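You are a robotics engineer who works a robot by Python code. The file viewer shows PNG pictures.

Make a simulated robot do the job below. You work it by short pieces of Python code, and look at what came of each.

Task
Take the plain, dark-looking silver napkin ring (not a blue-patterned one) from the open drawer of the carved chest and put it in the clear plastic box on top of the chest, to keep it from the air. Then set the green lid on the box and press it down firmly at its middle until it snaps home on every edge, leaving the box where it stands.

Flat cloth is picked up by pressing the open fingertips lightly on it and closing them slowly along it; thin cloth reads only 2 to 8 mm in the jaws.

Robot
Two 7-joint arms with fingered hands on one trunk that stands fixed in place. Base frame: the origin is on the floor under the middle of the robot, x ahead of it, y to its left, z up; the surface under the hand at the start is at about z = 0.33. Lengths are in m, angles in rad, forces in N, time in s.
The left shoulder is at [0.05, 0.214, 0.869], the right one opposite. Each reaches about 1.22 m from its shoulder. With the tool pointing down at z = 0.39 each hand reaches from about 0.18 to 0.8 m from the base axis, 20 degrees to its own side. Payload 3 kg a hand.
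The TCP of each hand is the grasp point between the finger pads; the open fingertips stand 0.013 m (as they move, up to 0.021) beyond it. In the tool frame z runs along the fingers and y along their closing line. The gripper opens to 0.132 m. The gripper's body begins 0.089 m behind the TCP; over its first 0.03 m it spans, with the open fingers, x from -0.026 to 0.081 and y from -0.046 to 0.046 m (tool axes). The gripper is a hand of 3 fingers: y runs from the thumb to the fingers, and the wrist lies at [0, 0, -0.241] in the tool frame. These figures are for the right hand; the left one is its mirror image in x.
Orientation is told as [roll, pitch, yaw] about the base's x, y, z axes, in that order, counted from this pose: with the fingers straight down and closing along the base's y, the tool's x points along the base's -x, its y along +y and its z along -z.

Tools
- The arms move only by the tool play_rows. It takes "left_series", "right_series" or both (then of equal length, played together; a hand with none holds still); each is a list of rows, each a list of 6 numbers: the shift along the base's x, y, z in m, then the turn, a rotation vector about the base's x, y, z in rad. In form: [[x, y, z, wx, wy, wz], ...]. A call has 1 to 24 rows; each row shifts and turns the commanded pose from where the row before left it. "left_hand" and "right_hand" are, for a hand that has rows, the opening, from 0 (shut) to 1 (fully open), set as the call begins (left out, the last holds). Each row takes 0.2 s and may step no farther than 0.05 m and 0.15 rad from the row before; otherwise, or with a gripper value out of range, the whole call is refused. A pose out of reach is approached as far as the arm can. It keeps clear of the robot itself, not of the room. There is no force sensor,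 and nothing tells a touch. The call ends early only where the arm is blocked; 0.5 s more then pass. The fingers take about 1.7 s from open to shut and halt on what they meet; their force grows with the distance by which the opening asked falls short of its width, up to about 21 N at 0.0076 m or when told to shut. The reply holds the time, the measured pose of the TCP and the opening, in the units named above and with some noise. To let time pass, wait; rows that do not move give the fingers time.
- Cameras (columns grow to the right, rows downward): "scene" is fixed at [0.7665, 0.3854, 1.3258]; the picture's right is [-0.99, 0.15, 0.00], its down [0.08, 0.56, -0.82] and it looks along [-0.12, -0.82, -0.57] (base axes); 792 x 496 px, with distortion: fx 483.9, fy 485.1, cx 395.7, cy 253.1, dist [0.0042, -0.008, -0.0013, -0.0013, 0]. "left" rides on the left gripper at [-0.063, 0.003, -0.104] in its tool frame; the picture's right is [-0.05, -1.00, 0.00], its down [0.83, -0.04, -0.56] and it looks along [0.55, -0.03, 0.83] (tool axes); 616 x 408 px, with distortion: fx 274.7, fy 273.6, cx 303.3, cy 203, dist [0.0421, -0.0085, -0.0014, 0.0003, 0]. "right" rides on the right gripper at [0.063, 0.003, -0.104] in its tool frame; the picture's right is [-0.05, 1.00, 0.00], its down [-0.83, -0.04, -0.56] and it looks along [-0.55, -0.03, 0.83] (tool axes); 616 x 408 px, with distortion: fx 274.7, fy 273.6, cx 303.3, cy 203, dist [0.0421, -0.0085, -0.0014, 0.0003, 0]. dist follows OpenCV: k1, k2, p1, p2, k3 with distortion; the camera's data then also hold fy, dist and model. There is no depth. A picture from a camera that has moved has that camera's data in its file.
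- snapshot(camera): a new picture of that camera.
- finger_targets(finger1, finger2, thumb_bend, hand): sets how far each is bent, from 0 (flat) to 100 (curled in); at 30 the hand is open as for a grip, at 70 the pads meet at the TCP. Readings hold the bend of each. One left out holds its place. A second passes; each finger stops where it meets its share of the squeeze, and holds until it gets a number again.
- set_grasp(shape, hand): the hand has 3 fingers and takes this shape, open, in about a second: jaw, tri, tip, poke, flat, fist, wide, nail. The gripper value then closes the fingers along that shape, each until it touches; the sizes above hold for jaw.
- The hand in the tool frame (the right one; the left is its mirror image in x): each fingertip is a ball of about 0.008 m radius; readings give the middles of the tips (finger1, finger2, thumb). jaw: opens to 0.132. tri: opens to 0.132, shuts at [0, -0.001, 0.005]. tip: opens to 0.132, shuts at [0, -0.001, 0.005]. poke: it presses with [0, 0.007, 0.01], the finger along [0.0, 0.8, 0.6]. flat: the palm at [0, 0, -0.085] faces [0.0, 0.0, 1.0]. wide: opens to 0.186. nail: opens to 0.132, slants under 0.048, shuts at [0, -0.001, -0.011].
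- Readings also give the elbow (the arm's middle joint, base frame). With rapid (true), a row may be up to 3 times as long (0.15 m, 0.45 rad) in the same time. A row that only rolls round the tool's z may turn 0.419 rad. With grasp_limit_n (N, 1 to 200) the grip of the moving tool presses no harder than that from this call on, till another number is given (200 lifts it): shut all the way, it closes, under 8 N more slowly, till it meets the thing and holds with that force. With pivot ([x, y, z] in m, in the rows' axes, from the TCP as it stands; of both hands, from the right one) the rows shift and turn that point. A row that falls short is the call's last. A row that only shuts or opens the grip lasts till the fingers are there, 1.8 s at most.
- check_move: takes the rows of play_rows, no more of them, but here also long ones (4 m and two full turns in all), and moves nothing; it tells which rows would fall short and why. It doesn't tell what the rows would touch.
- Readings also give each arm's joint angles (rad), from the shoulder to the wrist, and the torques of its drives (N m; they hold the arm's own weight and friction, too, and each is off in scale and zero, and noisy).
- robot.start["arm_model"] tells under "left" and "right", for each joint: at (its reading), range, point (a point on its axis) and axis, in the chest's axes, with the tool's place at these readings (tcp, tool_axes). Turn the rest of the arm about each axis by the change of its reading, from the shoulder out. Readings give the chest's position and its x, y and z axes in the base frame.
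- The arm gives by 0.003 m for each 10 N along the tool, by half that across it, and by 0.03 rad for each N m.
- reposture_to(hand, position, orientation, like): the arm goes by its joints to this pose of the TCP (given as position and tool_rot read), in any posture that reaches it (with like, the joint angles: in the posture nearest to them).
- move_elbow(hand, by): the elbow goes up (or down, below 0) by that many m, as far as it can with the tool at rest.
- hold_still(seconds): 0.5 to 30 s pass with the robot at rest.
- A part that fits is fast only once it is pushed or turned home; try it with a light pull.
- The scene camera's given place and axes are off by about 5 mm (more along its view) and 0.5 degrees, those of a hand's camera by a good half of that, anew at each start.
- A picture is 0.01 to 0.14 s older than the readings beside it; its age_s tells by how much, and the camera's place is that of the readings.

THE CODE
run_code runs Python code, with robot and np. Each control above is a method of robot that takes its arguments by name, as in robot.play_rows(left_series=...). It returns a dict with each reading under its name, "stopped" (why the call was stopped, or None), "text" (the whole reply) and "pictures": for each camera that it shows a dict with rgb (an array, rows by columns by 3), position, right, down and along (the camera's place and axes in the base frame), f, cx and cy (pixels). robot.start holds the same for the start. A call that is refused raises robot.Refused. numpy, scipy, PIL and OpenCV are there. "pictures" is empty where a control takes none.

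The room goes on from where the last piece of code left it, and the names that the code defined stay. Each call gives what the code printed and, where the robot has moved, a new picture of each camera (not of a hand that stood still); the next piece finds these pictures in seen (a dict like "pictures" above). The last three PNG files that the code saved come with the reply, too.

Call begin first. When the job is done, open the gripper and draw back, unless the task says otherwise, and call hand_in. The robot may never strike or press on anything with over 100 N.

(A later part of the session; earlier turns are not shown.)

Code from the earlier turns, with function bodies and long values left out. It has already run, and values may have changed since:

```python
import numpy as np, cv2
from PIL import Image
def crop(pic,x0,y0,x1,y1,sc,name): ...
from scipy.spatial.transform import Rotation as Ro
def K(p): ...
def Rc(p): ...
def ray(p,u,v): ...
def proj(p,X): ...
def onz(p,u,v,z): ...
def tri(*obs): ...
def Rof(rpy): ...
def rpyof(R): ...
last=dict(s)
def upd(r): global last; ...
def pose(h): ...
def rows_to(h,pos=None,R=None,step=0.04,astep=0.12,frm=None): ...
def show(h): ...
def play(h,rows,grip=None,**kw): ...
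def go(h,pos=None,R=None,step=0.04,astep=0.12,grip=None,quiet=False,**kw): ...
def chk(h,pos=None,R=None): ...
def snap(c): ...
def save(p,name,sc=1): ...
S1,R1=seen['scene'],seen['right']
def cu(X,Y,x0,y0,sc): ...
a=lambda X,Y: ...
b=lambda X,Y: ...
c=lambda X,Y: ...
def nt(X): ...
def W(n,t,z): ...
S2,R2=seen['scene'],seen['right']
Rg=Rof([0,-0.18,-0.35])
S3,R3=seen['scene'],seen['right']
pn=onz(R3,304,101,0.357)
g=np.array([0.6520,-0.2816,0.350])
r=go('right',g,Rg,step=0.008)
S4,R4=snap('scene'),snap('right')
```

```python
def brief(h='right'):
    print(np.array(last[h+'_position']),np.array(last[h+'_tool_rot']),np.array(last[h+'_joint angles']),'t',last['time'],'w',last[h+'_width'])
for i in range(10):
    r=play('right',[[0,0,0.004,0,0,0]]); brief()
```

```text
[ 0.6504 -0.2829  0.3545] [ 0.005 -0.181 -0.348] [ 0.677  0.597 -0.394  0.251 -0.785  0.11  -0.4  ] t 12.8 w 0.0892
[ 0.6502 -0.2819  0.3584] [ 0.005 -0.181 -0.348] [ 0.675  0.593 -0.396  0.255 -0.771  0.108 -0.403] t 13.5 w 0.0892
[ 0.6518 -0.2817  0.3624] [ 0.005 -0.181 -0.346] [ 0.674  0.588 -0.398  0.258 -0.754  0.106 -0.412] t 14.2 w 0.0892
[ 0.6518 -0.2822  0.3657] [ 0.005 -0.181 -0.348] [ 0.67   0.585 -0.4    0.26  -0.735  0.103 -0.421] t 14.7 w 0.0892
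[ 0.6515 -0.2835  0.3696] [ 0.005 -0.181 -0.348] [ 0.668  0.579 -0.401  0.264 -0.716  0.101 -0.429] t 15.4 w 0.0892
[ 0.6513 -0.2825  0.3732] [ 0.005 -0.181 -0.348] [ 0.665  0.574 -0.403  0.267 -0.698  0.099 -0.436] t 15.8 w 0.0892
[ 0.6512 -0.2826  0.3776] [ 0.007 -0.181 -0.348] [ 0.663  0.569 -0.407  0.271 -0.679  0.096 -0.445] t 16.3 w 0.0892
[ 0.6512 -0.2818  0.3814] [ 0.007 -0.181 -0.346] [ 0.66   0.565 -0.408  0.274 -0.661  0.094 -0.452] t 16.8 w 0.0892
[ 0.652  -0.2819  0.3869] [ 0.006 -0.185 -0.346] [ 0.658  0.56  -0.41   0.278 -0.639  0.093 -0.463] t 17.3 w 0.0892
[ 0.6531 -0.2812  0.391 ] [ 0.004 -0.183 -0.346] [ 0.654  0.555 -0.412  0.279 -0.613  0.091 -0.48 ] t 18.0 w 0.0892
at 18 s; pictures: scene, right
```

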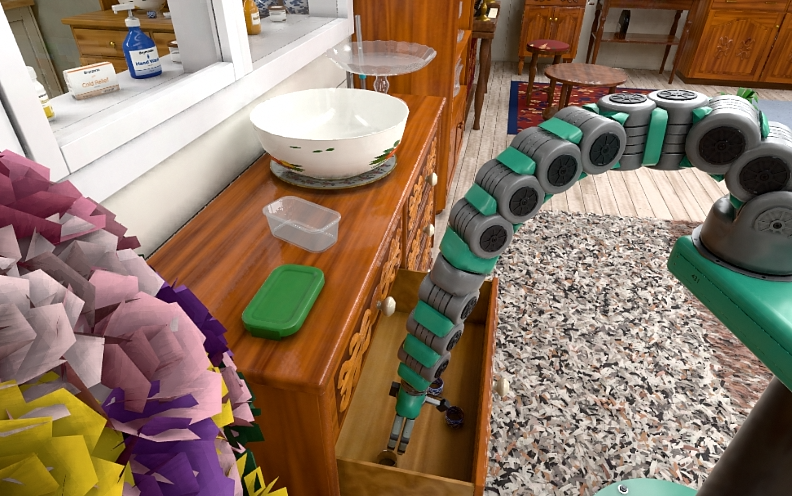

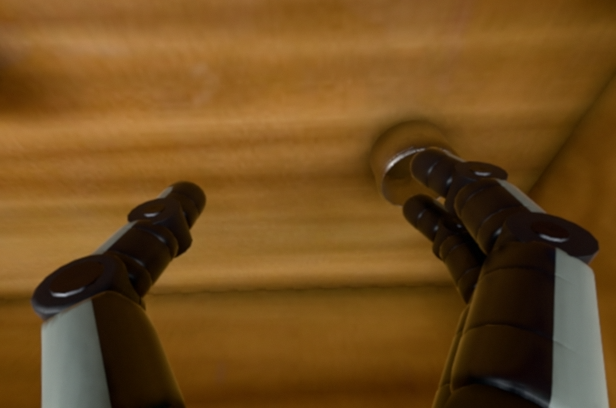

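```python
R5=seen['right']
r=go('right',[0.653,-0.281,0.41],Rg,step=0.004)
r=go('right',W(0.715,0.017,0.41),Rg,step=0.004)
R6=snap('right');S6=snap('scene')
crop(R6,240,70,370,200,7,'a.png')
```

```text
right pos [0.651, -0.2815, 0.408] rot [0.004, -0.173, -0.352] w 0.0892 bend [42.0, 42.0, 44.0] 
  q [0.644, 0.534, -0.424, 0.291, -0.461, 0.086, -0.578] tau [0.58, -10.33, -0.03, -1.27, 0.22, -0.43, -0.05] elbow [0.5198, -0.2825, 0.9252]
right pos [0.6789, -0.2301, 0.4103] rot [0.0, -0.181, -0.356] w 0.0892 bend [42.0, 42.0, 44.0] 
  q [0.588, 0.553, -0.429, 0.255, -0.475, 0.127, -0.518] tau [-0.07, -10.65, -0.8, -2.68, 0.03, 0.12, -0.02] elbow [0.5265, -0.2496, 0.9143]
at 23 s; pictures: scene, right, a.png
```

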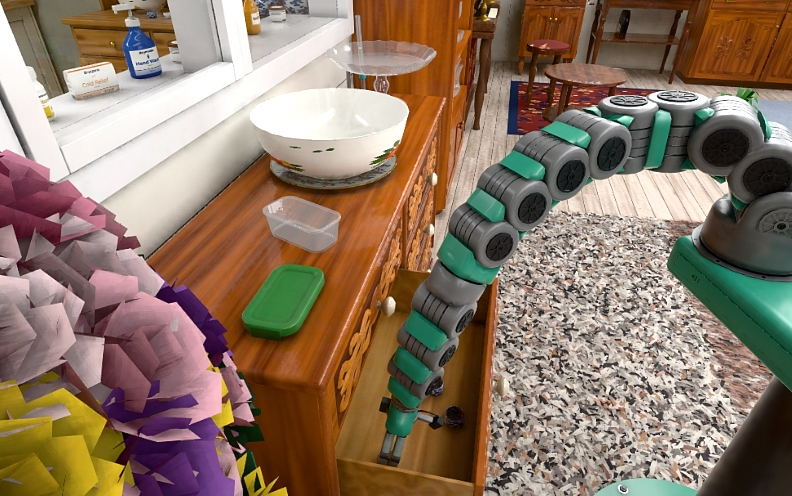

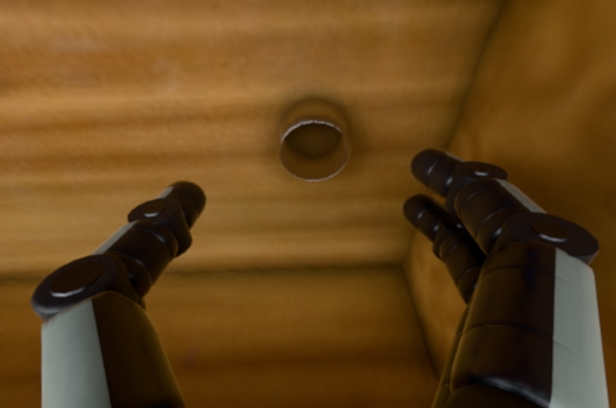

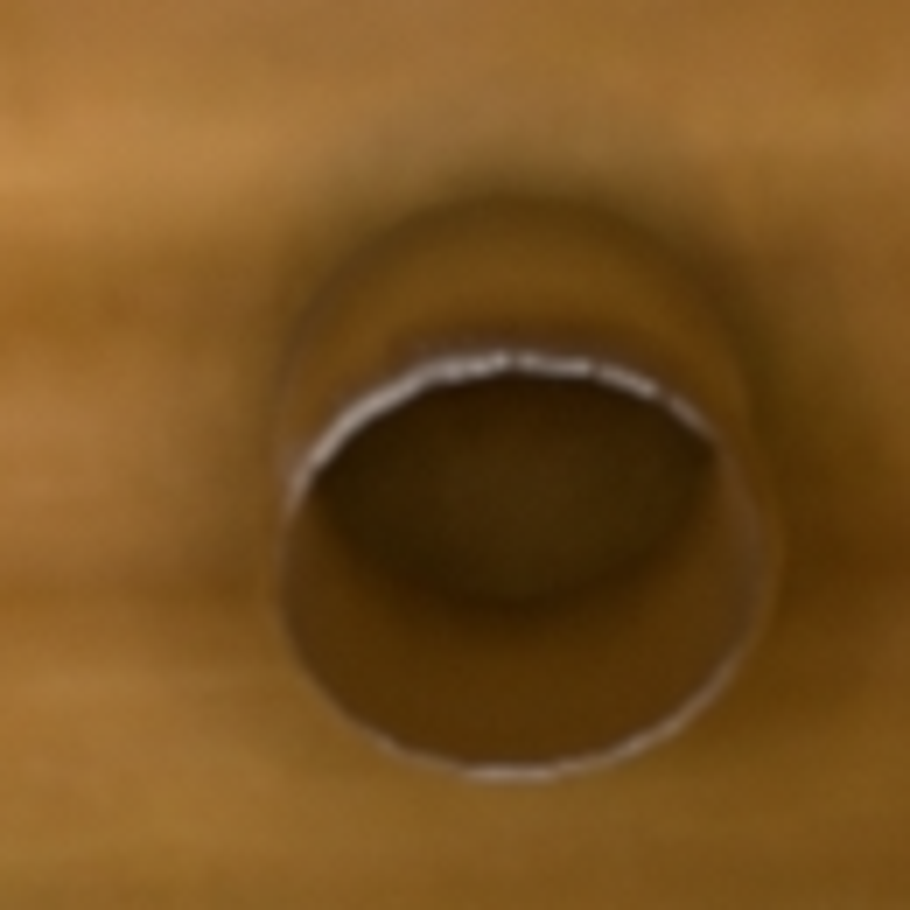

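```python
P=np.array([onz(R6,*cu(X,Y,240,70,7),0.357) for X,Y in [(280,580),(772,560),(520,360),(520,775),(355,415),(690,410),(345,715),(700,705)]])
def circ(P):
    A=np.c_[2*P[:,:2],np.ones(len(P))];x=np.linalg.lstsq(A,(P[:,:2]**2).sum(1),rcond=None)[0]; return x[:2],np.sqrt(x[2]+x[0]**2+x[1]**2)
cc,rr=circ(P);print(cc,rr,nt([*cc,0.357]))
print('wall',nt(onz(R6,404,262,0.329)),nt(onz(R6,455,125,0.329)))
g=np.array([cc[0],cc[1],0.350])
r=go('right',g+[0,0,0.05],Rg,step=0.003)
for i in range(6):
    r=play('right',[[0,0,-0.003,0,0,0]]); brief()
```

```text
[ 0.6969 -0.2295] 0.021754812360713208 [0.7334 0.0234 0.357 ]
wall [0.901  0.1188 0.329 ] [0.7357 0.1201 0.329 ]
right pos [0.6973, -0.2293, 0.4005] rot [0.001, -0.181, -0.345] w 0.0892 bend [42.0, 42.0, 44.0] 
  q [0.585, 0.578, -0.405, 0.223, -0.501, 0.154, -0.576] tau [-0.28, -11.31, -1.62, -3.73, 0.08, 0.17, -0.01] elbow [0.5344, -0.2554, 0.898]
[ 0.6976 -0.228   0.3985] [ 0.001 -0.179 -0.345] [ 0.581  0.581 -0.401  0.222 -0.51   0.154 -0.572] t 25.0 w 0.0892
[ 0.6976 -0.2292  0.3941] [ 0.001 -0.179 -0.347] [ 0.578  0.583 -0.398  0.22  -0.518  0.154 -0.569] t 25.6 w 0.0892
[ 0.6981 -0.2282  0.3921] [-0.001 -0.179 -0.345] [ 0.574  0.586 -0.393  0.218 -0.529  0.154 -0.565] t 26.1 w 0.0892
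[ 0.6974 -0.2299  0.3889] [ 0.001 -0.179 -0.347] [ 0.571  0.59  -0.389  0.216 -0.538  0.154 -0.564] t 26.7 w 0.0892
[ 0.6982 -0.2283  0.3856] [ 0.001 -0.181 -0.345] [ 0.536  0.586 -0.368  0.222 -0.536  0.147 -0.567] t 27.4 w 0.0892
[ 0.6954 -0.2282  0.3823] [ 0.001 -0.179 -0.347] [ 0.531  0.59  -0.365  0.22  -0.545  0.147 -0.562] t 28.0 w 0.0892
at 28 s; pictures: scene, right
```

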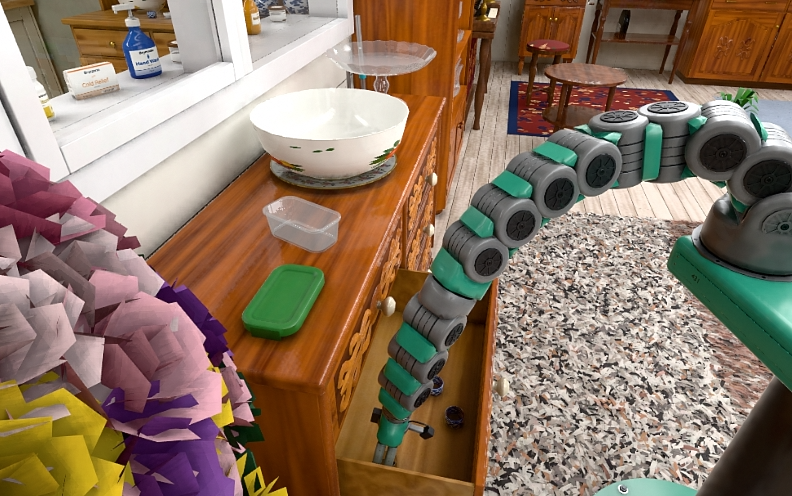

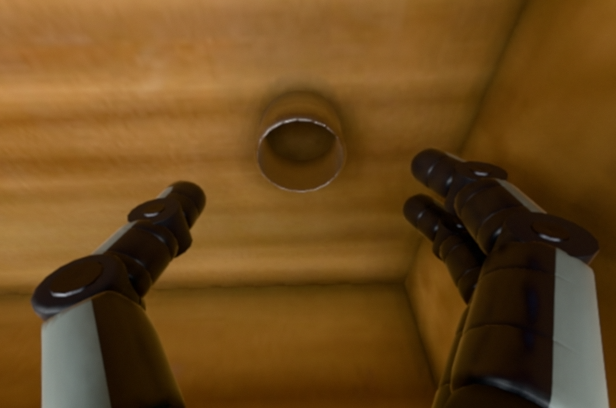

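```python
for i in range(11):
    r=play('right',[[0,0,-0.003,0,0,0]]); brief()
```

```text
[ 0.6958 -0.2282  0.3794] [ 0.001 -0.179 -0.345] [ 0.527  0.593 -0.361  0.218 -0.555  0.147 -0.56 ] t 28.5 w 0.0892
[ 0.6975 -0.2279  0.377 ] [-0.001 -0.179 -0.345] [ 0.525  0.595 -0.356  0.216 -0.564  0.147 -0.557] t 29.0 w 0.0892
[ 0.6966 -0.2286  0.3737] [ 0.001 -0.181 -0.345] [ 0.485  0.593 -0.332  0.222 -0.56   0.138 -0.564] t 29.7 w 0.0892
[ 0.6959 -0.2287  0.3707] [-0.001 -0.179 -0.345] [ 0.482  0.597 -0.328  0.22  -0.567  0.14  -0.564] t 30.1 w 0.0892
[ 0.6964 -0.2296  0.3668] [-0.001 -0.179 -0.347] [ 0.48   0.599 -0.325  0.218 -0.574  0.14  -0.562] t 30.6 w 0.0892
[ 0.697  -0.2287  0.3644] [ 0.001 -0.181 -0.345] [ 0.44   0.599 -0.298  0.22  -0.565  0.133 -0.578] t 31.3 w 0.0892
[ 0.6969 -0.2295  0.3613] [-0.001 -0.179 -0.345] [ 0.438  0.6   -0.295  0.218 -0.571  0.134 -0.578] t 31.7 w 0.0892
[ 0.6969 -0.2294  0.3583] [-0.001 -0.179 -0.345] [ 0.435  0.604 -0.293  0.216 -0.576  0.134 -0.576] t 32.3 w 0.0892
[ 0.6982 -0.2272  0.3558] [-0.001 -0.179 -0.345] [ 0.433  0.607 -0.29   0.215 -0.583  0.134 -0.574] t 33.0 w 0.0892
[ 0.6959 -0.2287  0.3526] [ 0.001 -0.181 -0.345] [ 0.429  0.609 -0.286  0.213 -0.592  0.133 -0.571] t 33.5 w 0.0892
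[ 0.6983 -0.2306  0.3489] [ 0.001 -0.181 -0.347] [ 0.391  0.607 -0.26   0.216 -0.579  0.126 -0.586] t 34.2 w 0.0892
at 34 s; pictures: scene, right
```

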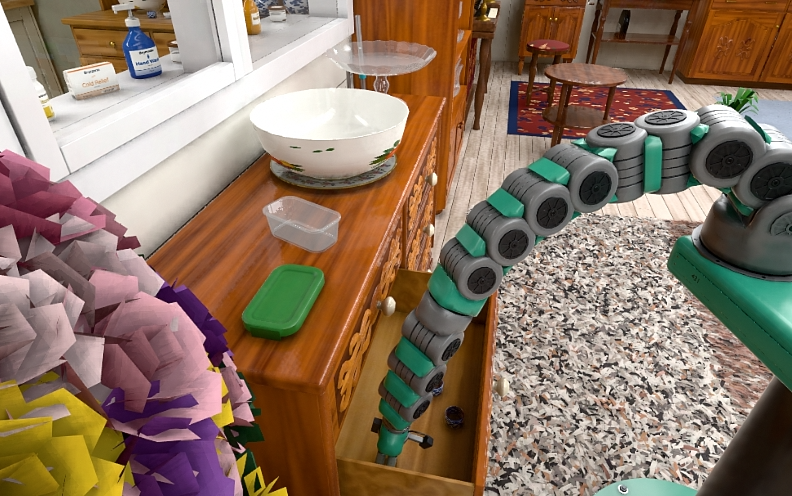

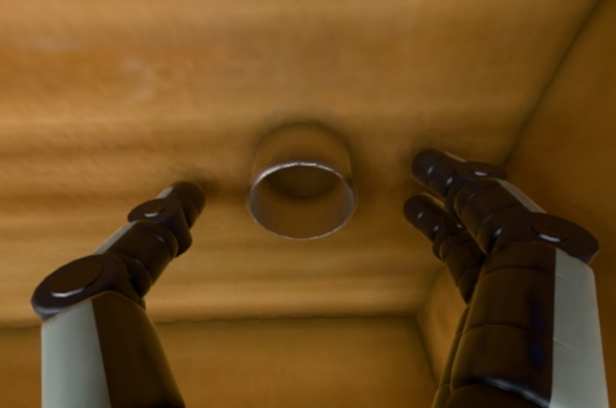

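```python
r=play('right',[[0,0,0,0,0,0]],grip=0.0,grasp_limit_n=10); brief()
r=play('right',[[0,0,0,0,0,0]]*3); show('right'); print(last['right_fingertips'])
```

```text
[ 0.6982 -0.2306  0.3488] [ 0.001 -0.181 -0.345] [ 0.389  0.609 -0.26   0.216 -0.581  0.127 -0.586] t 36.9 w 0.0376
right pos [0.6982, -0.2305, 0.3488] rot [0.001, -0.179, -0.345] w 0.0366 bend [59.0, 63.0, 58.0] 
  q [0.389, 0.609, -0.262, 0.216, -0.581, 0.127, -0.586] tau [0.21, -12.59, -1.84, -2.16, 0.11, -0.15, -0.06] elbow [0.5427, -0.249, 0.8525]
[[0.012, 0.027, 0.0055], [-0.0123, 0.0212, 0.005], [-0.0002, -0.0294, 0.0036]]
at 38 s; pictures: scene, right
```

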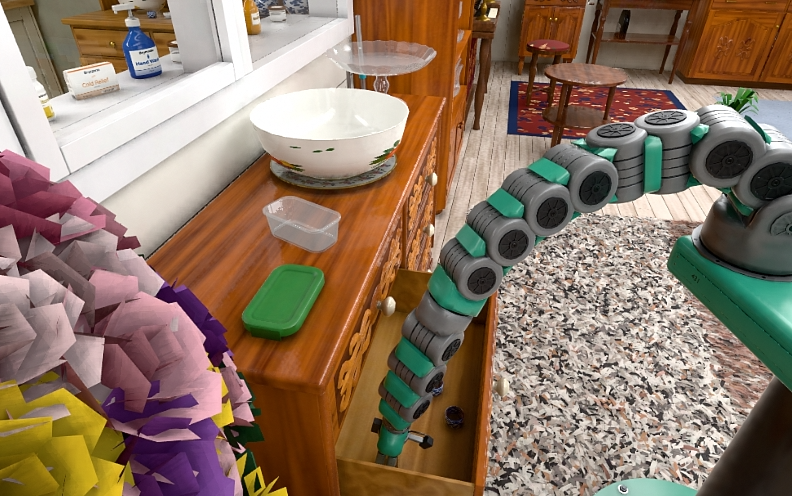

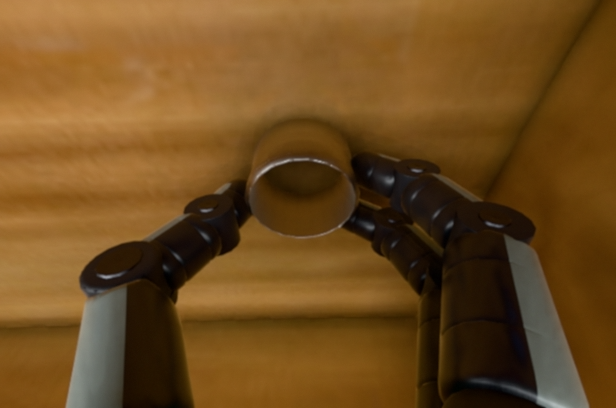

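```python
p,_=pose('right')
r=go('right',p+[0,0,0.04],None,step=0.004)
r=go('right',W(0.67,0.0,0.46),None,step=0.006)
print(last['right_fingertips'])
```

```text
right pos [0.6975, -0.2295, 0.3887] rot [0.001, -0.181, -0.345] w 0.0362 bend [59.0, 62.0, 58.0] 
  q [0.414, 0.569, -0.297, 0.244, -0.485, 0.12, -0.609] tau [0.94, -12.1, -0.72, -2.2, 0.17, -0.45, -0.1] elbow [0.5454, -0.2401, 0.8937]
right pos [0.6288, -0.2278, 0.4617] rot [0.001, -0.181, -0.347] w 0.0361 bend [59.0, 62.0, 58.0] 
  q [0.257, 0.459, -0.264, 0.389, -0.278, 0.01, -0.675] tau [-0.44, -12.72, 1.4, -1.22, 0.18, -0.46, -0.07] elbow [0.5354, -0.2004, 0.9872]
[[0.012, 0.027, 0.0055], [-0.0123, 0.0212, 0.005], [-0.0002, -0.0294, 0.0036]]
at 44 s; pictures: scene, right
```

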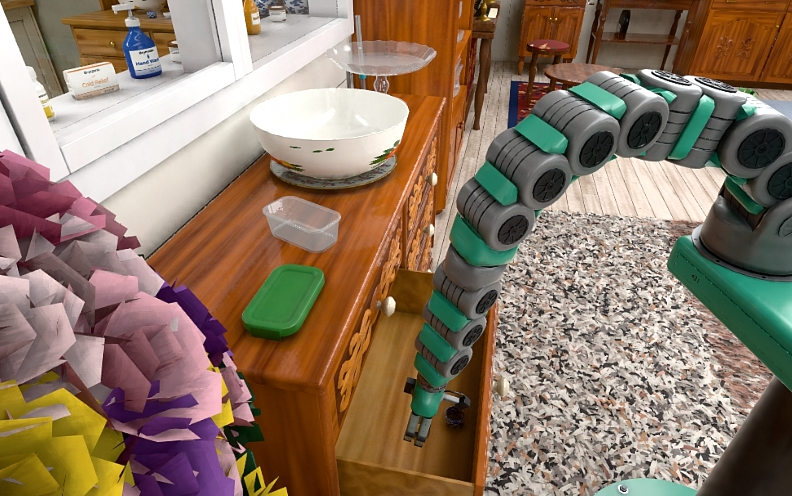

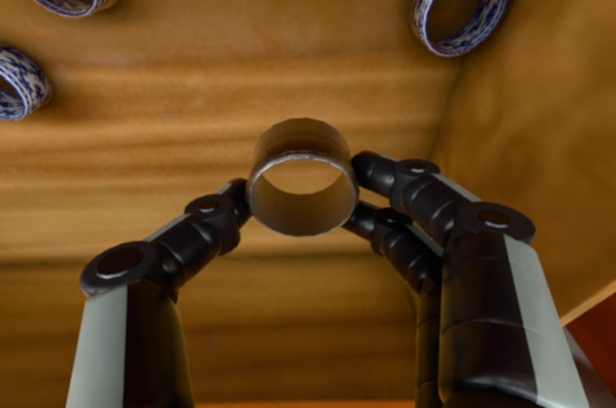

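```python
r=go('right',W(0.65,-0.02,0.56),Rof([0,-0.03,-0.35]),step=0.008,astep=0.02)
r=go('right',W(0.64,-0.06,0.75),Rof([0,0,-0.35]),step=0.015)
r=go('right',W(0.66,-0.12,0.96),Rof([0,0,-0.35]),step=0.02)
```

```text
right pos [0.6041, -0.2428, 0.5612] rot [-0.002, -0.033, -0.348] w 0.0358 bend [59.0, 63.0, 58.0] 
  q [-0.061, 0.379, 0.127, 0.424, -0.412, 0.096, -0.998] tau [-0.53, -12.99, -0.95, -0.75, 0.26, -0.5, -0.12] elbow [0.5285, -0.2468, 1.0833]
right pos [0.5813, -0.2761, 0.7484] rot [-0.001, 0.002, -0.347] w 0.0358 bend [59.0, 63.0, 58.0] 
  q [-0.005, 0.236, 0.175, 0.456, -0.452, 0.211, -1.073] tau [0.5, -12.14, -2.31, -2.34, 0.23, -0.37, -0.02] elbow [0.4532, -0.2932, 1.2502]
right pos [0.5762, -0.3365, 0.9605] rot [0.002, -0.001, -0.355] w 0.0358 bend [59.0, 63.0, 58.0] 
  q [-0.016, 0.134, 0.241, 0.377, -0.468, 0.407, -1.23] tau [0.28, -11.69, -5.18, -5.05, 0.25, -0.18, -0.02] elbow [0.3597, -0.3356, 1.3681]
at 52 s; pictures: scene, right
```

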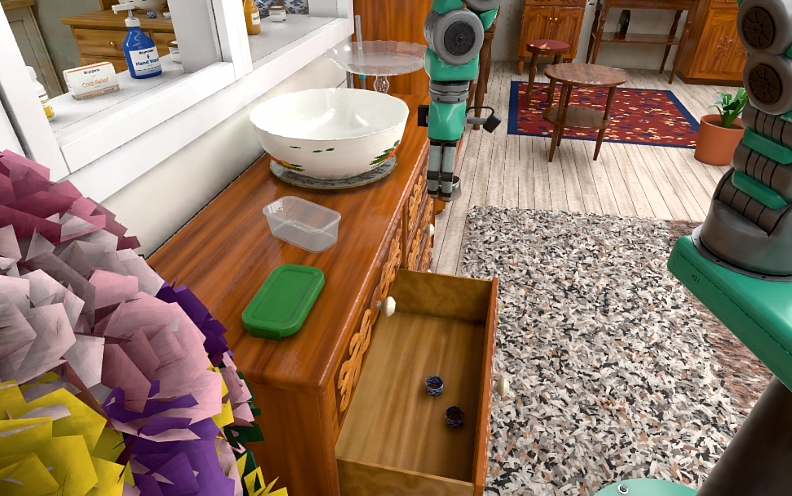

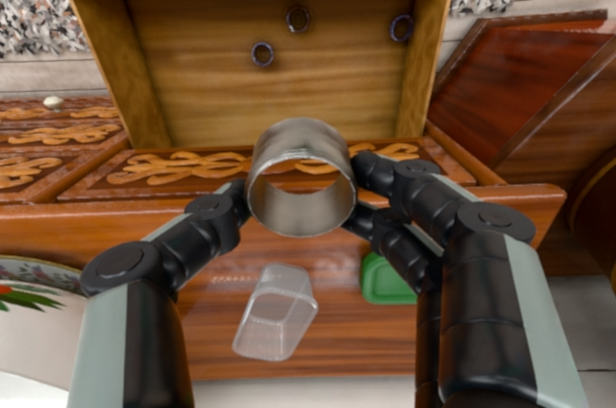

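```python
S7,R7=seen['scene'],seen['right']
print(nt([0.8317,-0.495,0.8324]))
for uv in [(330,140),(250,113),(409,112)]: print(onz(S7,*uv,0.92))
r=go('right',W(0.76,-0.18,0.96),Rof([0,0,-0.35]),step=0.02)
R8=snap('right')
crop(R8,200,220,400,400,5,'a.png')
```

```text
[ 0.951  -0.1798  0.8324]
[ 0.7593 -0.6617  0.92  ]
[ 0.9538 -0.8749  0.92  ]
[ 0.5519 -0.8245  0.92  ]
right pos [0.6562, -0.4308, 0.9581] rot [-0.002, 0.005, -0.35] w 0.0364 bend [59.0, 63.0, 58.0] 
  q [-0.063, 0.23, 0.291, 0.227, -0.442, 0.49, -1.504] tau [0.61, -11.67, -6.8, -7.7, 0.16, 0.53, -0.07] elbow [0.4292, -0.3643, 1.328]
at 54 s; pictures: scene, right, a.png
```

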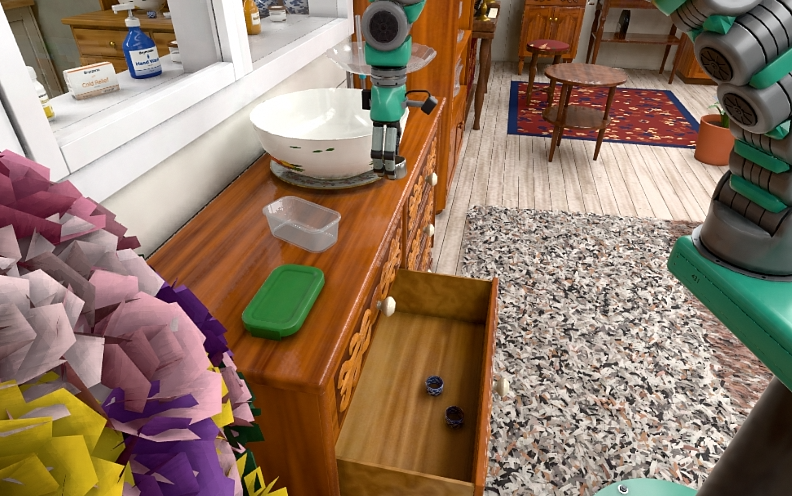

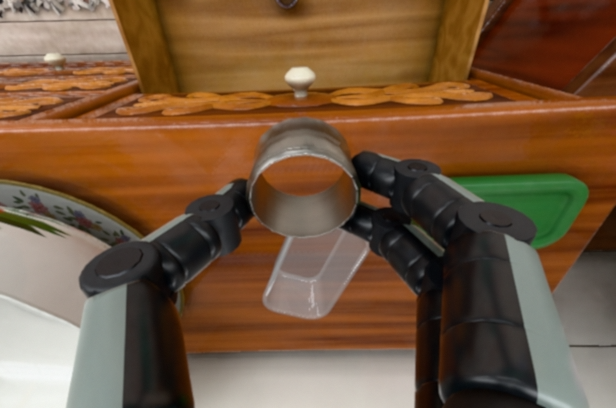

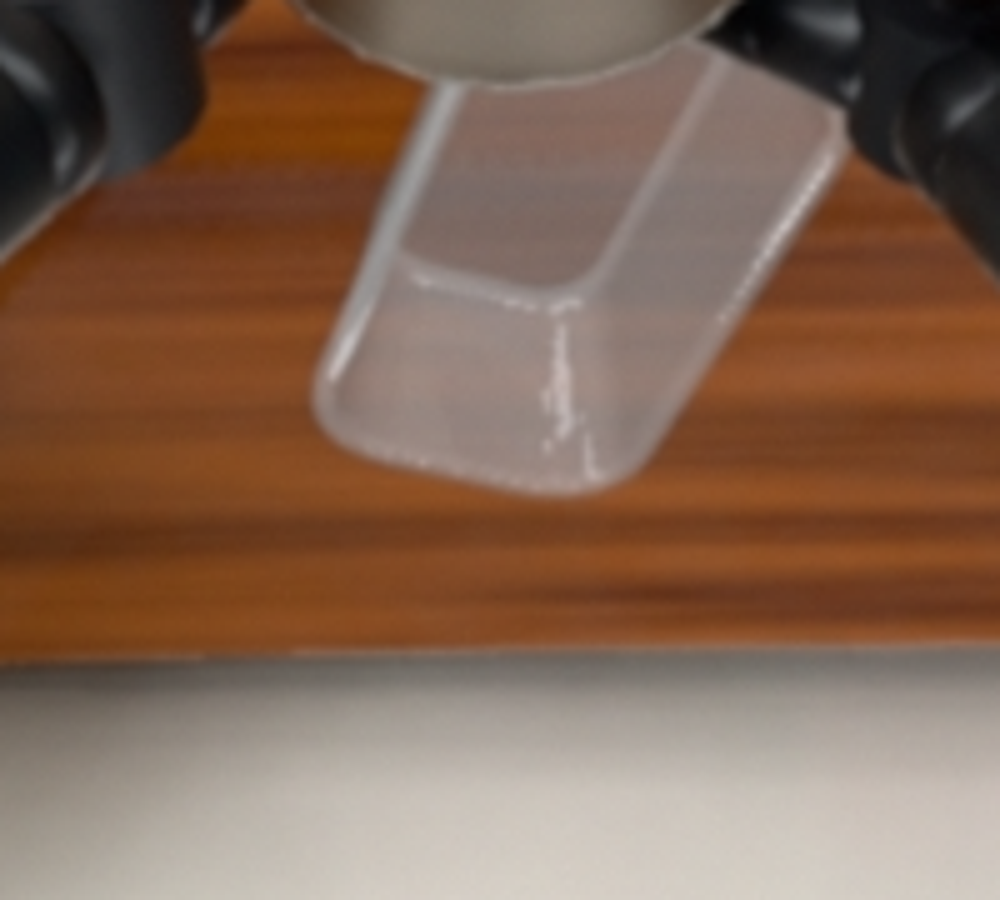

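```python
def ortho(p,c,z,yaw=0,half=(0.11,0.08),res=0.00025):
    # image right = direction yaw ; image up = yaw+90
    ex=np.array([np.cos(yaw),np.sin(yaw),0]);ey=np.array([-np.sin(yaw),np.cos(yaw),0])
    xs=np.arange(-half[0],half[0],res)+res/2; ys=-(np.arange(-half[1],half[1],res)+res/2)
    X,Y=np.meshgrid(xs,ys); P=np.array([c[0],c[1],z])+X[...,None]*ex+Y[...,None]*ey
    cc=(P.reshape(-1,3)-p['position'])@Rc(p).T
    x=cc[:,0]/cc[:,2];y=cc[:,1]/cc[:,2];k1,k2,p1,p2,k3=p['dist'];r2=x*x+y*y;f=1+k1*r2+k2*r2*r2
    xd=x*f+2*p1*x*y+p2*(r2+2*x*x);yd=y*f+p1*(r2+2*y*y)+2*p2*x*y
    u=(p['f']*xd+p['cx']).reshape(X.shape).astype(np.float32);v=(p['fy']*yd+p['cy']).reshape(X.shape).astype(np.float32)
    return cv2.remap(np.asarray(p['rgb']).astype(np.uint8),u,v,cv2.INTER_CUBIC)
def rrect(L,Wd,r,n=12):
    pts=[]
    for k,(sx,sy) in enumerate([(1,1),(-1,1),(-1,-1),(1,-1)]):
        for a in np.linspace(0,np.pi/2,n)+k*np.pi/2: pts.append([sx*(L/2-r)+r*np.cos(a),sy*(Wd/2-r)+r*np.sin(a)])
    return np.array(pts)
def grid(im,half,res,rr=None):
    im=im.copy();h,w=im.shape[:2]
    for x in np.arange(-0.2,0.2001,0.01):
        for y in np.arange(-0.2,0.2001,0.01):
            u=int(round((x+half[0])/res));v=int(round((half[1]-y)/res))
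            if 0<=u<w and 0<=v<h: cv2.circle(im,(u,v),2 if abs(x)<1e-6 or abs(y)<1e-6 else 1,(0,255,255),-1)
    if rr is not None:
        q=rrect(*rr); q=np.c_[(q[:,0]+half[0])/res,(half[1]-q[:,1])/res]
        cv2.polylines(im,[np.round(q).astype(np.int32)],True,(255,0,255),1)
    return im
def panel(ps,c,z,yaw,name,half=(0.1,0.07),res=0.0004,rr=None,cols=2):
    ims=[grid(ortho(p,c,z,yaw,half,res),half,res,rr) for p in ps]
    while len(ims)%cols: ims.append(ims[0]*0)
    Image.fromarray(np.vstack([np.hstack(ims[i:i+cols]) for i in range(0,len(ims),cols)])).save(name)
panel([S1,R1,R7,R8],[0.8317,-0.495],0.8324,np.radians(-40),'a.png')
chk('right',[0.83,-0.495,0.93],Rof([0,0,np.radians(50)]))
chk('right',[0.83,-0.495,0.80],Rof([0,-0.18,np.radians(50)]))
```

```text
right hand would fall short: row 3 (row 3: joint 6 at its end (1 is at the shoulder); short by 0.05 m and 0.332 rad; no clear posture reaches the last pose from here; it does with the tool turned by [-0.175, -0.192, 0.0] rad about the base axes)
right fingertips at the last pose, as now bent (base frame): [[0.8, -0.487, 0.925], [0.821, -0.473, 0.925], [0.85, -0.513, 0.926]]
every row is in reach
right fingertips at the last pose, as now bent (base frame): [[0.801, -0.486, 0.793], [0.821, -0.473, 0.798], [0.85, -0.513, 0.797]]
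at 54 s; pictures: scene, a.png
```

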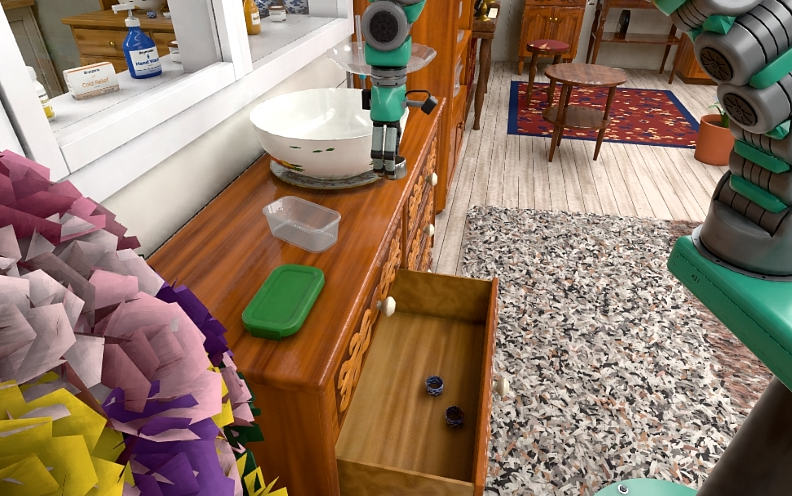

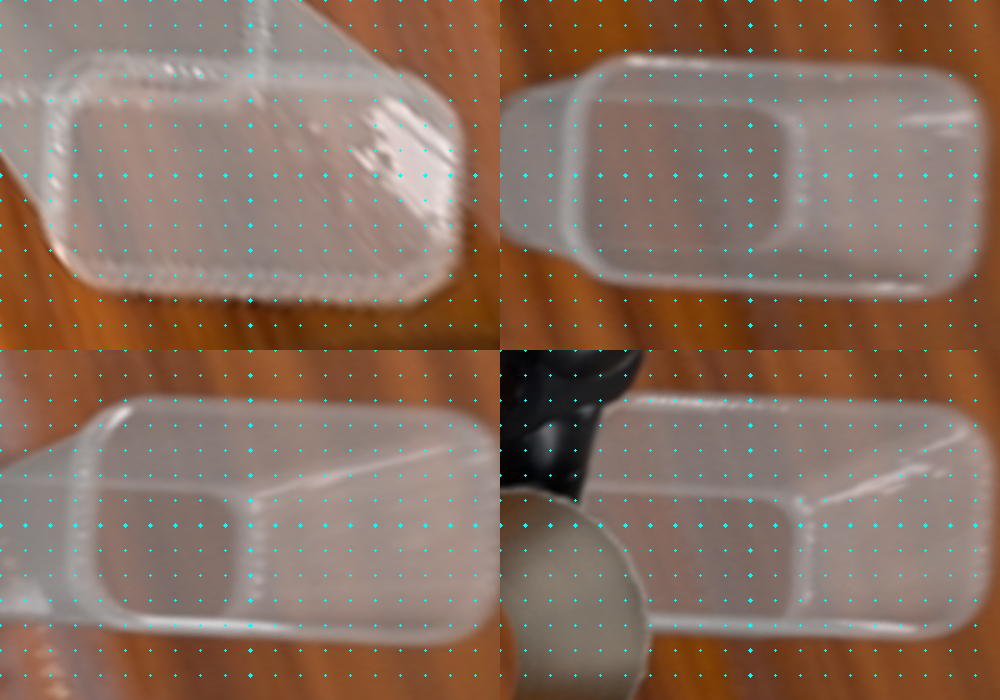

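```python
def ok(h,pos,R):
    r=robot.check_move(**{h+'_series':rows_to(h,pos,R,0.1,0.3)}); t=r['text'].split('\n')[0]; return t
for z in (0.80,0.84,0.86,0.88,0.90):
    print(z,'box vertical',ok('right',[0.835,-0.497,z],Rof([0,0,np.radians(-42)])))
for z in (0.80,0.86,0.90):
    print(z,'box ring',ok('right',[0.835,-0.497,z],Rof([0,-0.18,np.radians(48)])))
for z in (0.79,0.84,0.88,0.92):
    print(z,'lid vertical',ok('right',[0.861,-0.2765,z],Rof([0,0,np.radians(-110)])))
panel([S1,R1,R7,R8],[0.833,-0.495],0.840,np.radians(-42.5),'a.png',rr=(0.166,0.09,0.022))
```

```text
0.8 box vertical right hand would fall short: row 3 (row 3: the arm can't take that pose from this posture; short by 0.035 m and 0.052 rad; no clear posture reaches the last pose from here; it does with the tool turned by [0.192, -0.175, 0.0] rad about the base axes)
0.84 box vertical right hand would fall short: row 3 (row 3: joint 6 at its end (1 is at the shoulder); short by 0.039 m and 0.07 rad; no clear posture reaches the last pose from here; it does with the tool turned by [0.017, -0.262, 0.0] rad about the base axes)
0.86 box vertical right hand would fall short: row 3 (row 3: joint 6 at its end (1 is at the shoulder); short by 0.043 m and 0.087 rad; no clear posture reaches the last pose from here; it does with the tool turned by [0.017, -0.262, 0.0] rad about the base axes)
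0.88 box vertical right hand would fall short: row 3 (row 3: joint 6 at its end (1 is at the shoulder); short by 0.046 m and 0.087 rad; no clear posture reaches the last pose from here; it does with the tool turned by [0.017, -0.262, 0.0] rad about the base axes)
0.9 box vertical right hand would fall short: row 2 (row 2: joint 6 at its end (1 is at the shoulder); short by 0.049 m and 0.087 rad; no clear posture reaches the last pose from here; it does with the tool turned by [0.017, -0.262, 0.0] rad about the base axes)
0.8 box ring right hand would fall short: row 5 (row 5: the arm can't take that pose from this posture; short by 0.009 m and 0.052 rad; no clear posture reaches the last pose from here; it does with the tool turned by [-0.175, -0.192, -0.052] rad about the base axes)
0.86 box ring right hand would fall short: row 5 (row 5: the arm can't take that pose from this posture; short by 0.018 m and 0.105 rad; no clear posture reaches the last pose from here; it does with the tool turned by [-0.175, -0.192, -0.052] rad about the base axes)
0.9 box ring right hand would fall short: row 5 (row 5: joint 6 at its end (1 is at the shoulder); short by 0.026 m and 0.157 rad; no clear posture reaches the last pose from here; it does with the tool turned by [-0.175, -0.192, -0.052] rad about the base axes)
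0.79 lid vertical right hand would fall short: row 6 (row 6: the arm can't take that pose from this posture; short by 0.006 m and 0.035 rad; no clear posture reaches the last pose from here; it does with the tool turned by [0.244, -0.087, 0.0] rad about the base axes)
0.84 lid vertical right hand would fall short: row 6 (row 6: joint 6 at its end (1 is at the shoulder); short by 0.015 m and 0.087 rad; no clear posture reaches the last pose from here; it does with the tool turned by [0.244, -0.087, 0.0] rad about the base axes)
0.88 lid vertical right hand would fall short: row 6 (row 6: joint 6 at its end (1 is at the shoulder); short by 0.027 m and 0.14 rad; no clear posture reaches the last pose from here; it does with the tool turned by [0.244, -0.087, 0.0] rad about the base axes)
0.92 lid vertical right hand would fall short: row 6 (row 6: joint 6 at its end (1 is at the shoulder); short by 0.041 m and 0.244 rad; no clear posture reaches the last pose from here; it does with the tool turned by [0.105, -0.244, 0.0] rad about the base axes)
at 54 s; pictures: scene, a.png
```

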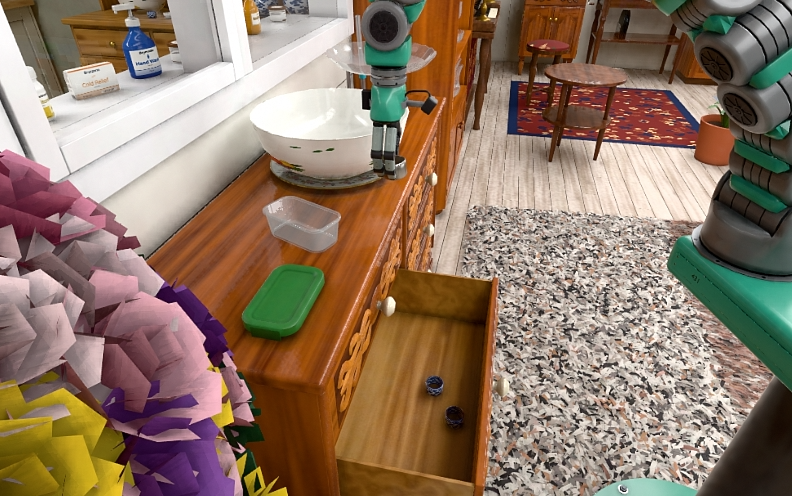

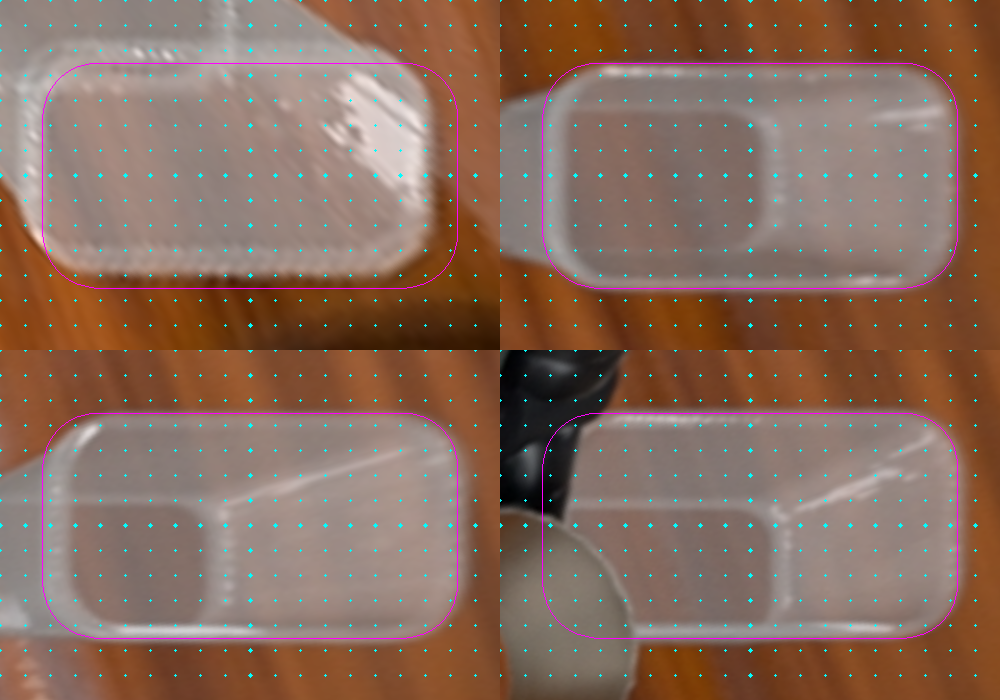

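```python
def tool_ray(u,v):
    p=dict(R8); p['position']=np.array([0.063,0.003,-0.104]);
    pp,RR=np.array([0.6562,-0.4308,0.9581]),Rof([-0.002,0.005,-0.35])
    o,d=ray(R8,u,v); return RR.T@(o-pp),RR.T@d
def onx(u,v,x):
    o,d=tool_ray(u,v); return o+d*(x-o[0])/d[0]
print('thumb mid',onx(118,265,0.012),'outer',onx(80,280,0.012),'distal',onx(208,203,0.01))
print('f1 mid',onx(490,216,0.024),'outer',onx(536,228,0.024),'distal',onx(416,167,0.022))
bh=np.radians(-42.5); bx=np.array([np.cos(bh),np.sin(bh),0]); by=np.array([-np.sin(bh),np.cos(bh),0])
def lean(R,direction,a):
    # lean so that fingers point toward 'direction'
    ax=np.cross([0,0,-1.],direction); return Ro.from_rotvec(ax/np.linalg.norm(ax)*a).as_matrix()@R
bc=np.array([0.833,-0.495,0])
for a in (0.1,0.15,0.2,0.25,0.3):
  for z in (0.805,0.89):
    print(a,z,ok('right',bc+[0,0,z],lean(Rof([0,-0.18,bh+np.pi/2]),bx,a))[:130])
```

```text
thumb mid [ 0.012  -0.0476 -0.0561] outer [ 0.012  -0.0541 -0.0605] distal [ 0.01   -0.0341 -0.0257]
f1 mid [ 0.024   0.0409 -0.0572] outer [ 0.024   0.0473 -0.0617] distal [ 0.022   0.0351 -0.0285]
0.1 0.805 every row is in reach
0.1 0.89 every row is in reach
0.15 0.805 every row is in reach
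0.15 0.89 every row is in reach
0.2 0.805 every row is in reach
0.2 0.89 every row is in reach
0.25 0.805 every row is in reach
0.25 0.89 every row is in reach
0.3 0.805 every row is in reach
0.3 0.89 every row is in reach
at 54 s; pictures: scene
```

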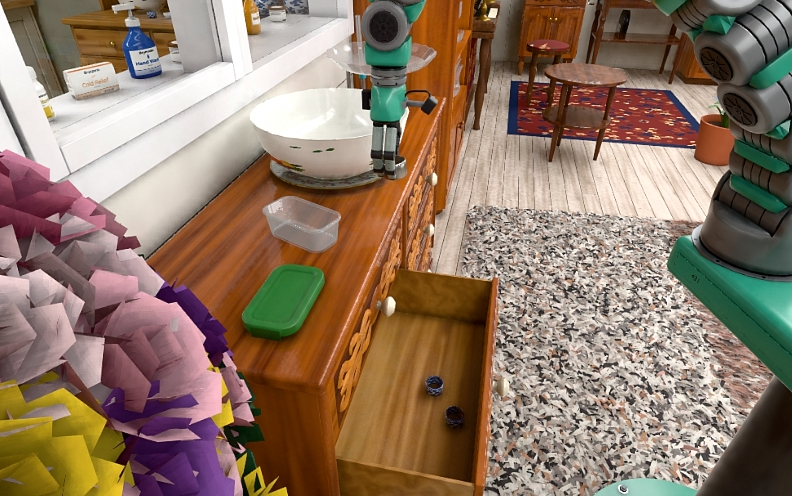

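```python
Rb=lean(Rof([0,-0.18,bh+np.pi/2]),bx,0.15)
r=go('right',[0.72,-0.42,0.96],Rb,step=0.015,astep=0.08)
R9=snap('right')
r=go('right',bc+[0,0,0.91],Rb,step=0.008)
R10=snap('right');S10=snap('scene')
save(R9,'a.png')
```

```text
right pos [0.7198, -0.42, 0.9601] rot [-0.154, -0.179, 0.857] w 0.036 bend [59.0, 63.0, 58.0] 
  q [-0.11, 0.222, 0.339, 0.237, -0.421, 0.403, -2.709] tau [0.14, -12.58, -7.99, -5.63, 0.33, -0.5, -0.03] elbow [0.4249, -0.3723, 1.3162]
right pos [0.8327, -0.4953, 0.9121] rot [-0.151, -0.18, 0.857] w 0.0369 bend [59.0, 64.0, 57.0] 
  q [0.065, 0.454, 0.216, -0.037, 0.054, 0.572, -2.897] tau [-0.12, -15.9, -1.98, -7.49, 0.42, 0.05, -0.1] elbow [0.5419, -0.3907, 1.1697]
at 62 s; pictures: scene, right, a.png
```

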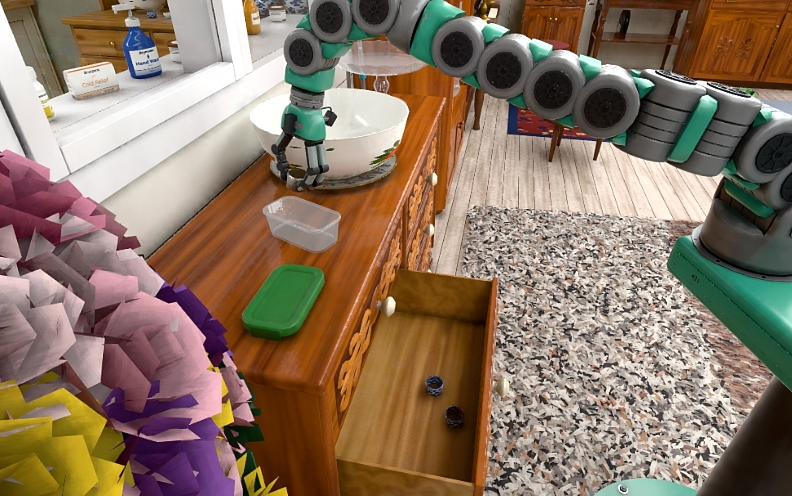

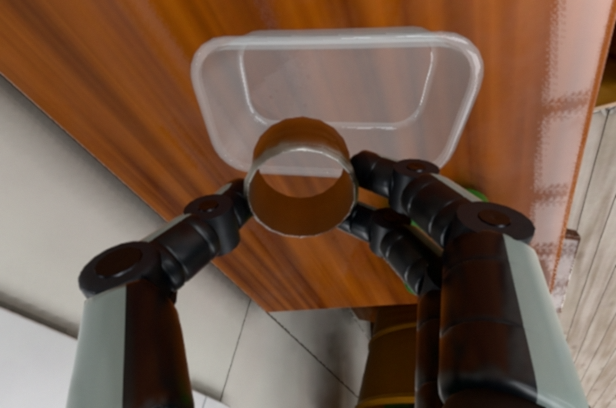

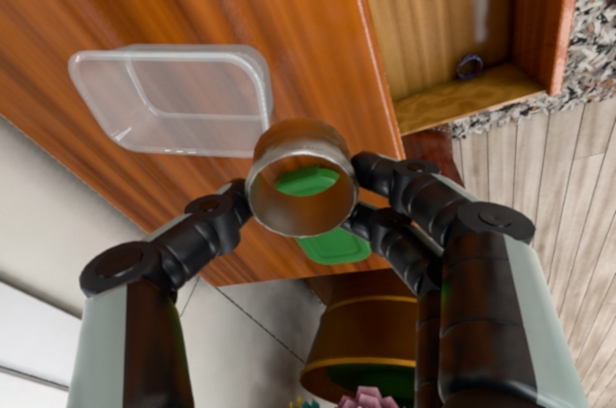

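```python
panel([R1,R7,R8,R9,R10,S1],[0.833,-0.495],0.841,bh,'a.png',rr=(0.166,0.09,0.022))
panel([R1,R7,R8,R9,R10,S1],[0.833,-0.495],0.783,bh,'b.png')
print(ok('right',bc+[0,0,0.803],Rb))
```

```text
every row is in reach
at 62 s; pictures: scene, a.png, b.png
```

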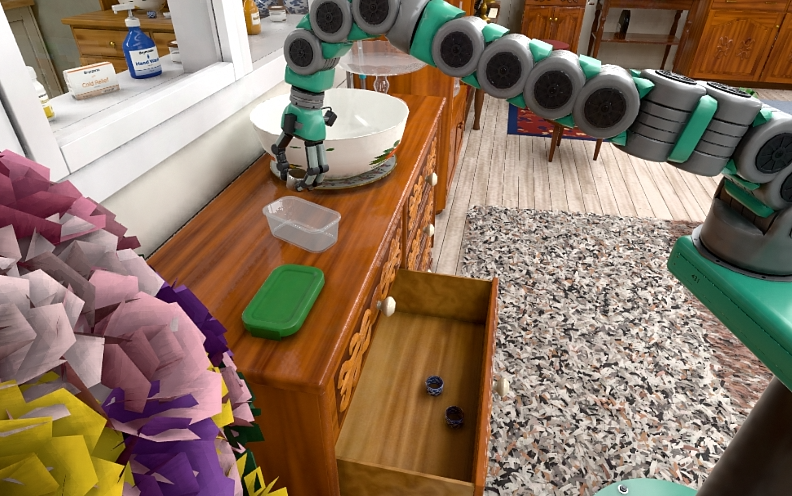

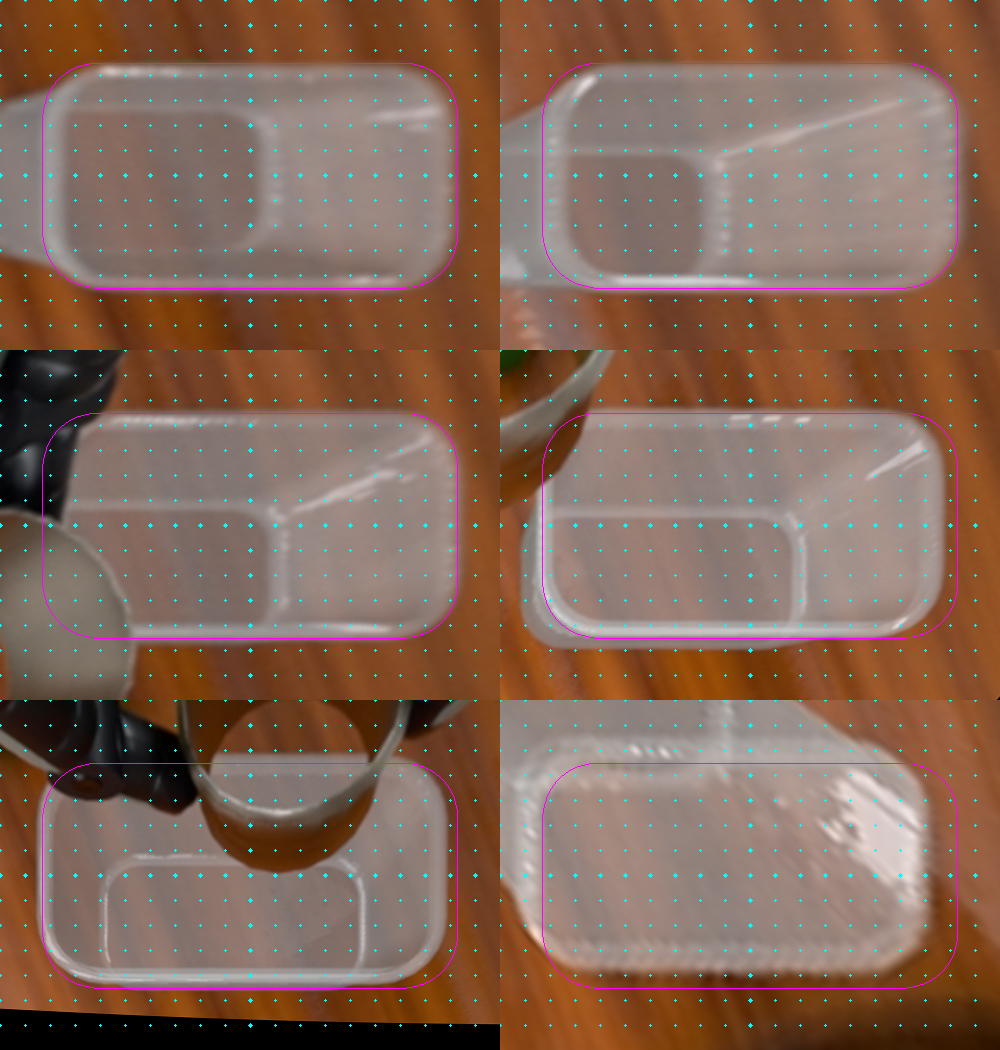

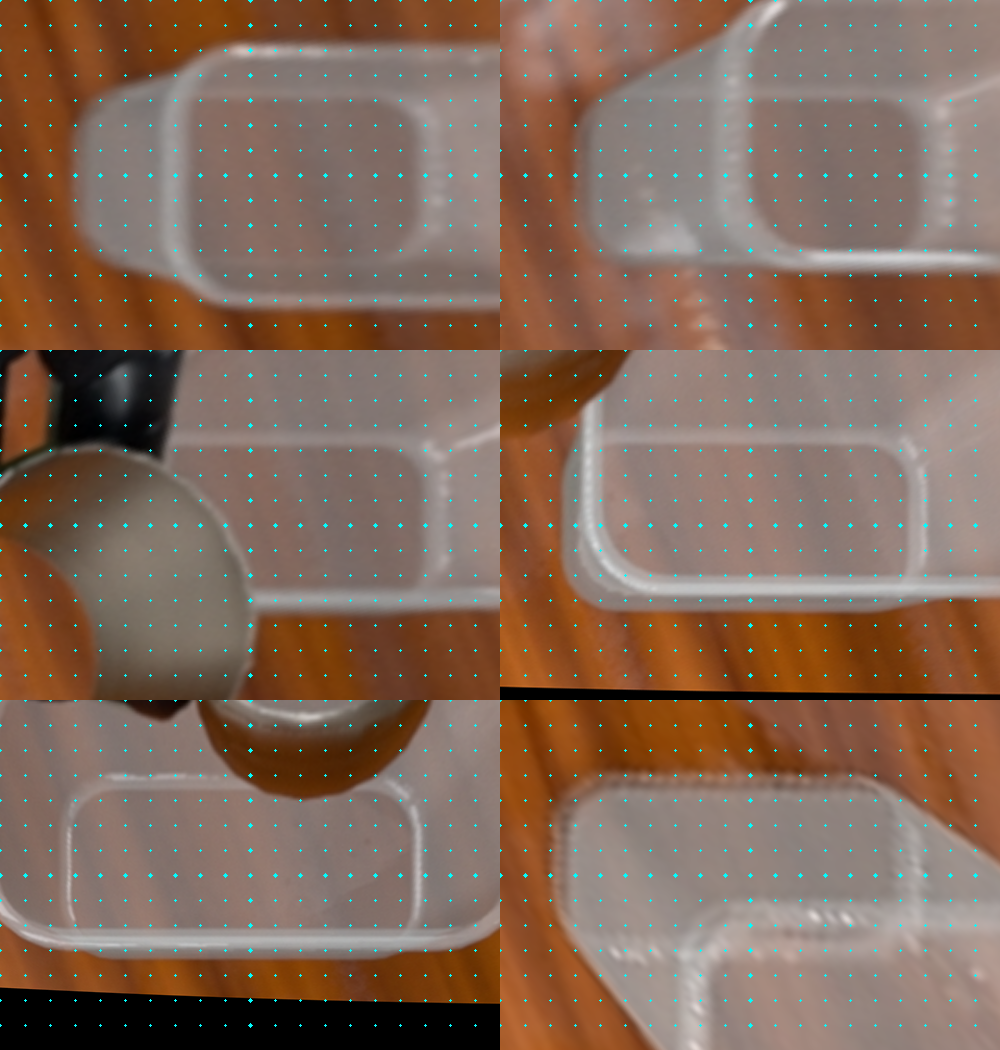

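```python
bc=np.array([0.833,-0.495,0])-0.003*bx+0.003*by
tg=bc+0.005*by+0.002*bx
r=go('right',tg+[0,0,0.885],Rb,step=0.003)
R11=snap('right')
r=go('right',tg+[0,0,0.845],Rb,step=0.003)
R12=snap('right');S12=snap('scene')
crop(S12,240,140,370,270,7,'a.png')
```

```text
right pos [0.8372, -0.4857, 0.8839] rot [-0.155, -0.18, 0.856] w 0.0357 bend [59.0, 64.0, 58.0] 
  q [0.127, 0.431, 0.168, 0.026, 0.044, 0.511, -2.871] tau [0.05, -16.66, -1.67, -8.4, 0.42, -0.2, -0.08] elbow [0.5446, -0.3901, 1.1808]
right pos [0.8384, -0.4893, 0.844] rot [-0.145, -0.174, 0.858] w 0.036 bend [59.0, 64.0, 58.0] 
  q [0.133, 0.44, 0.169, 0.042, 0.052, 0.483, -2.883] tau [0.43, -17.13, -1.5, -6.62, 0.39, -0.19, -0.05] elbow [0.5485, -0.3954, 1.1596]
at 68 s; pictures: scene, right, a.png
```

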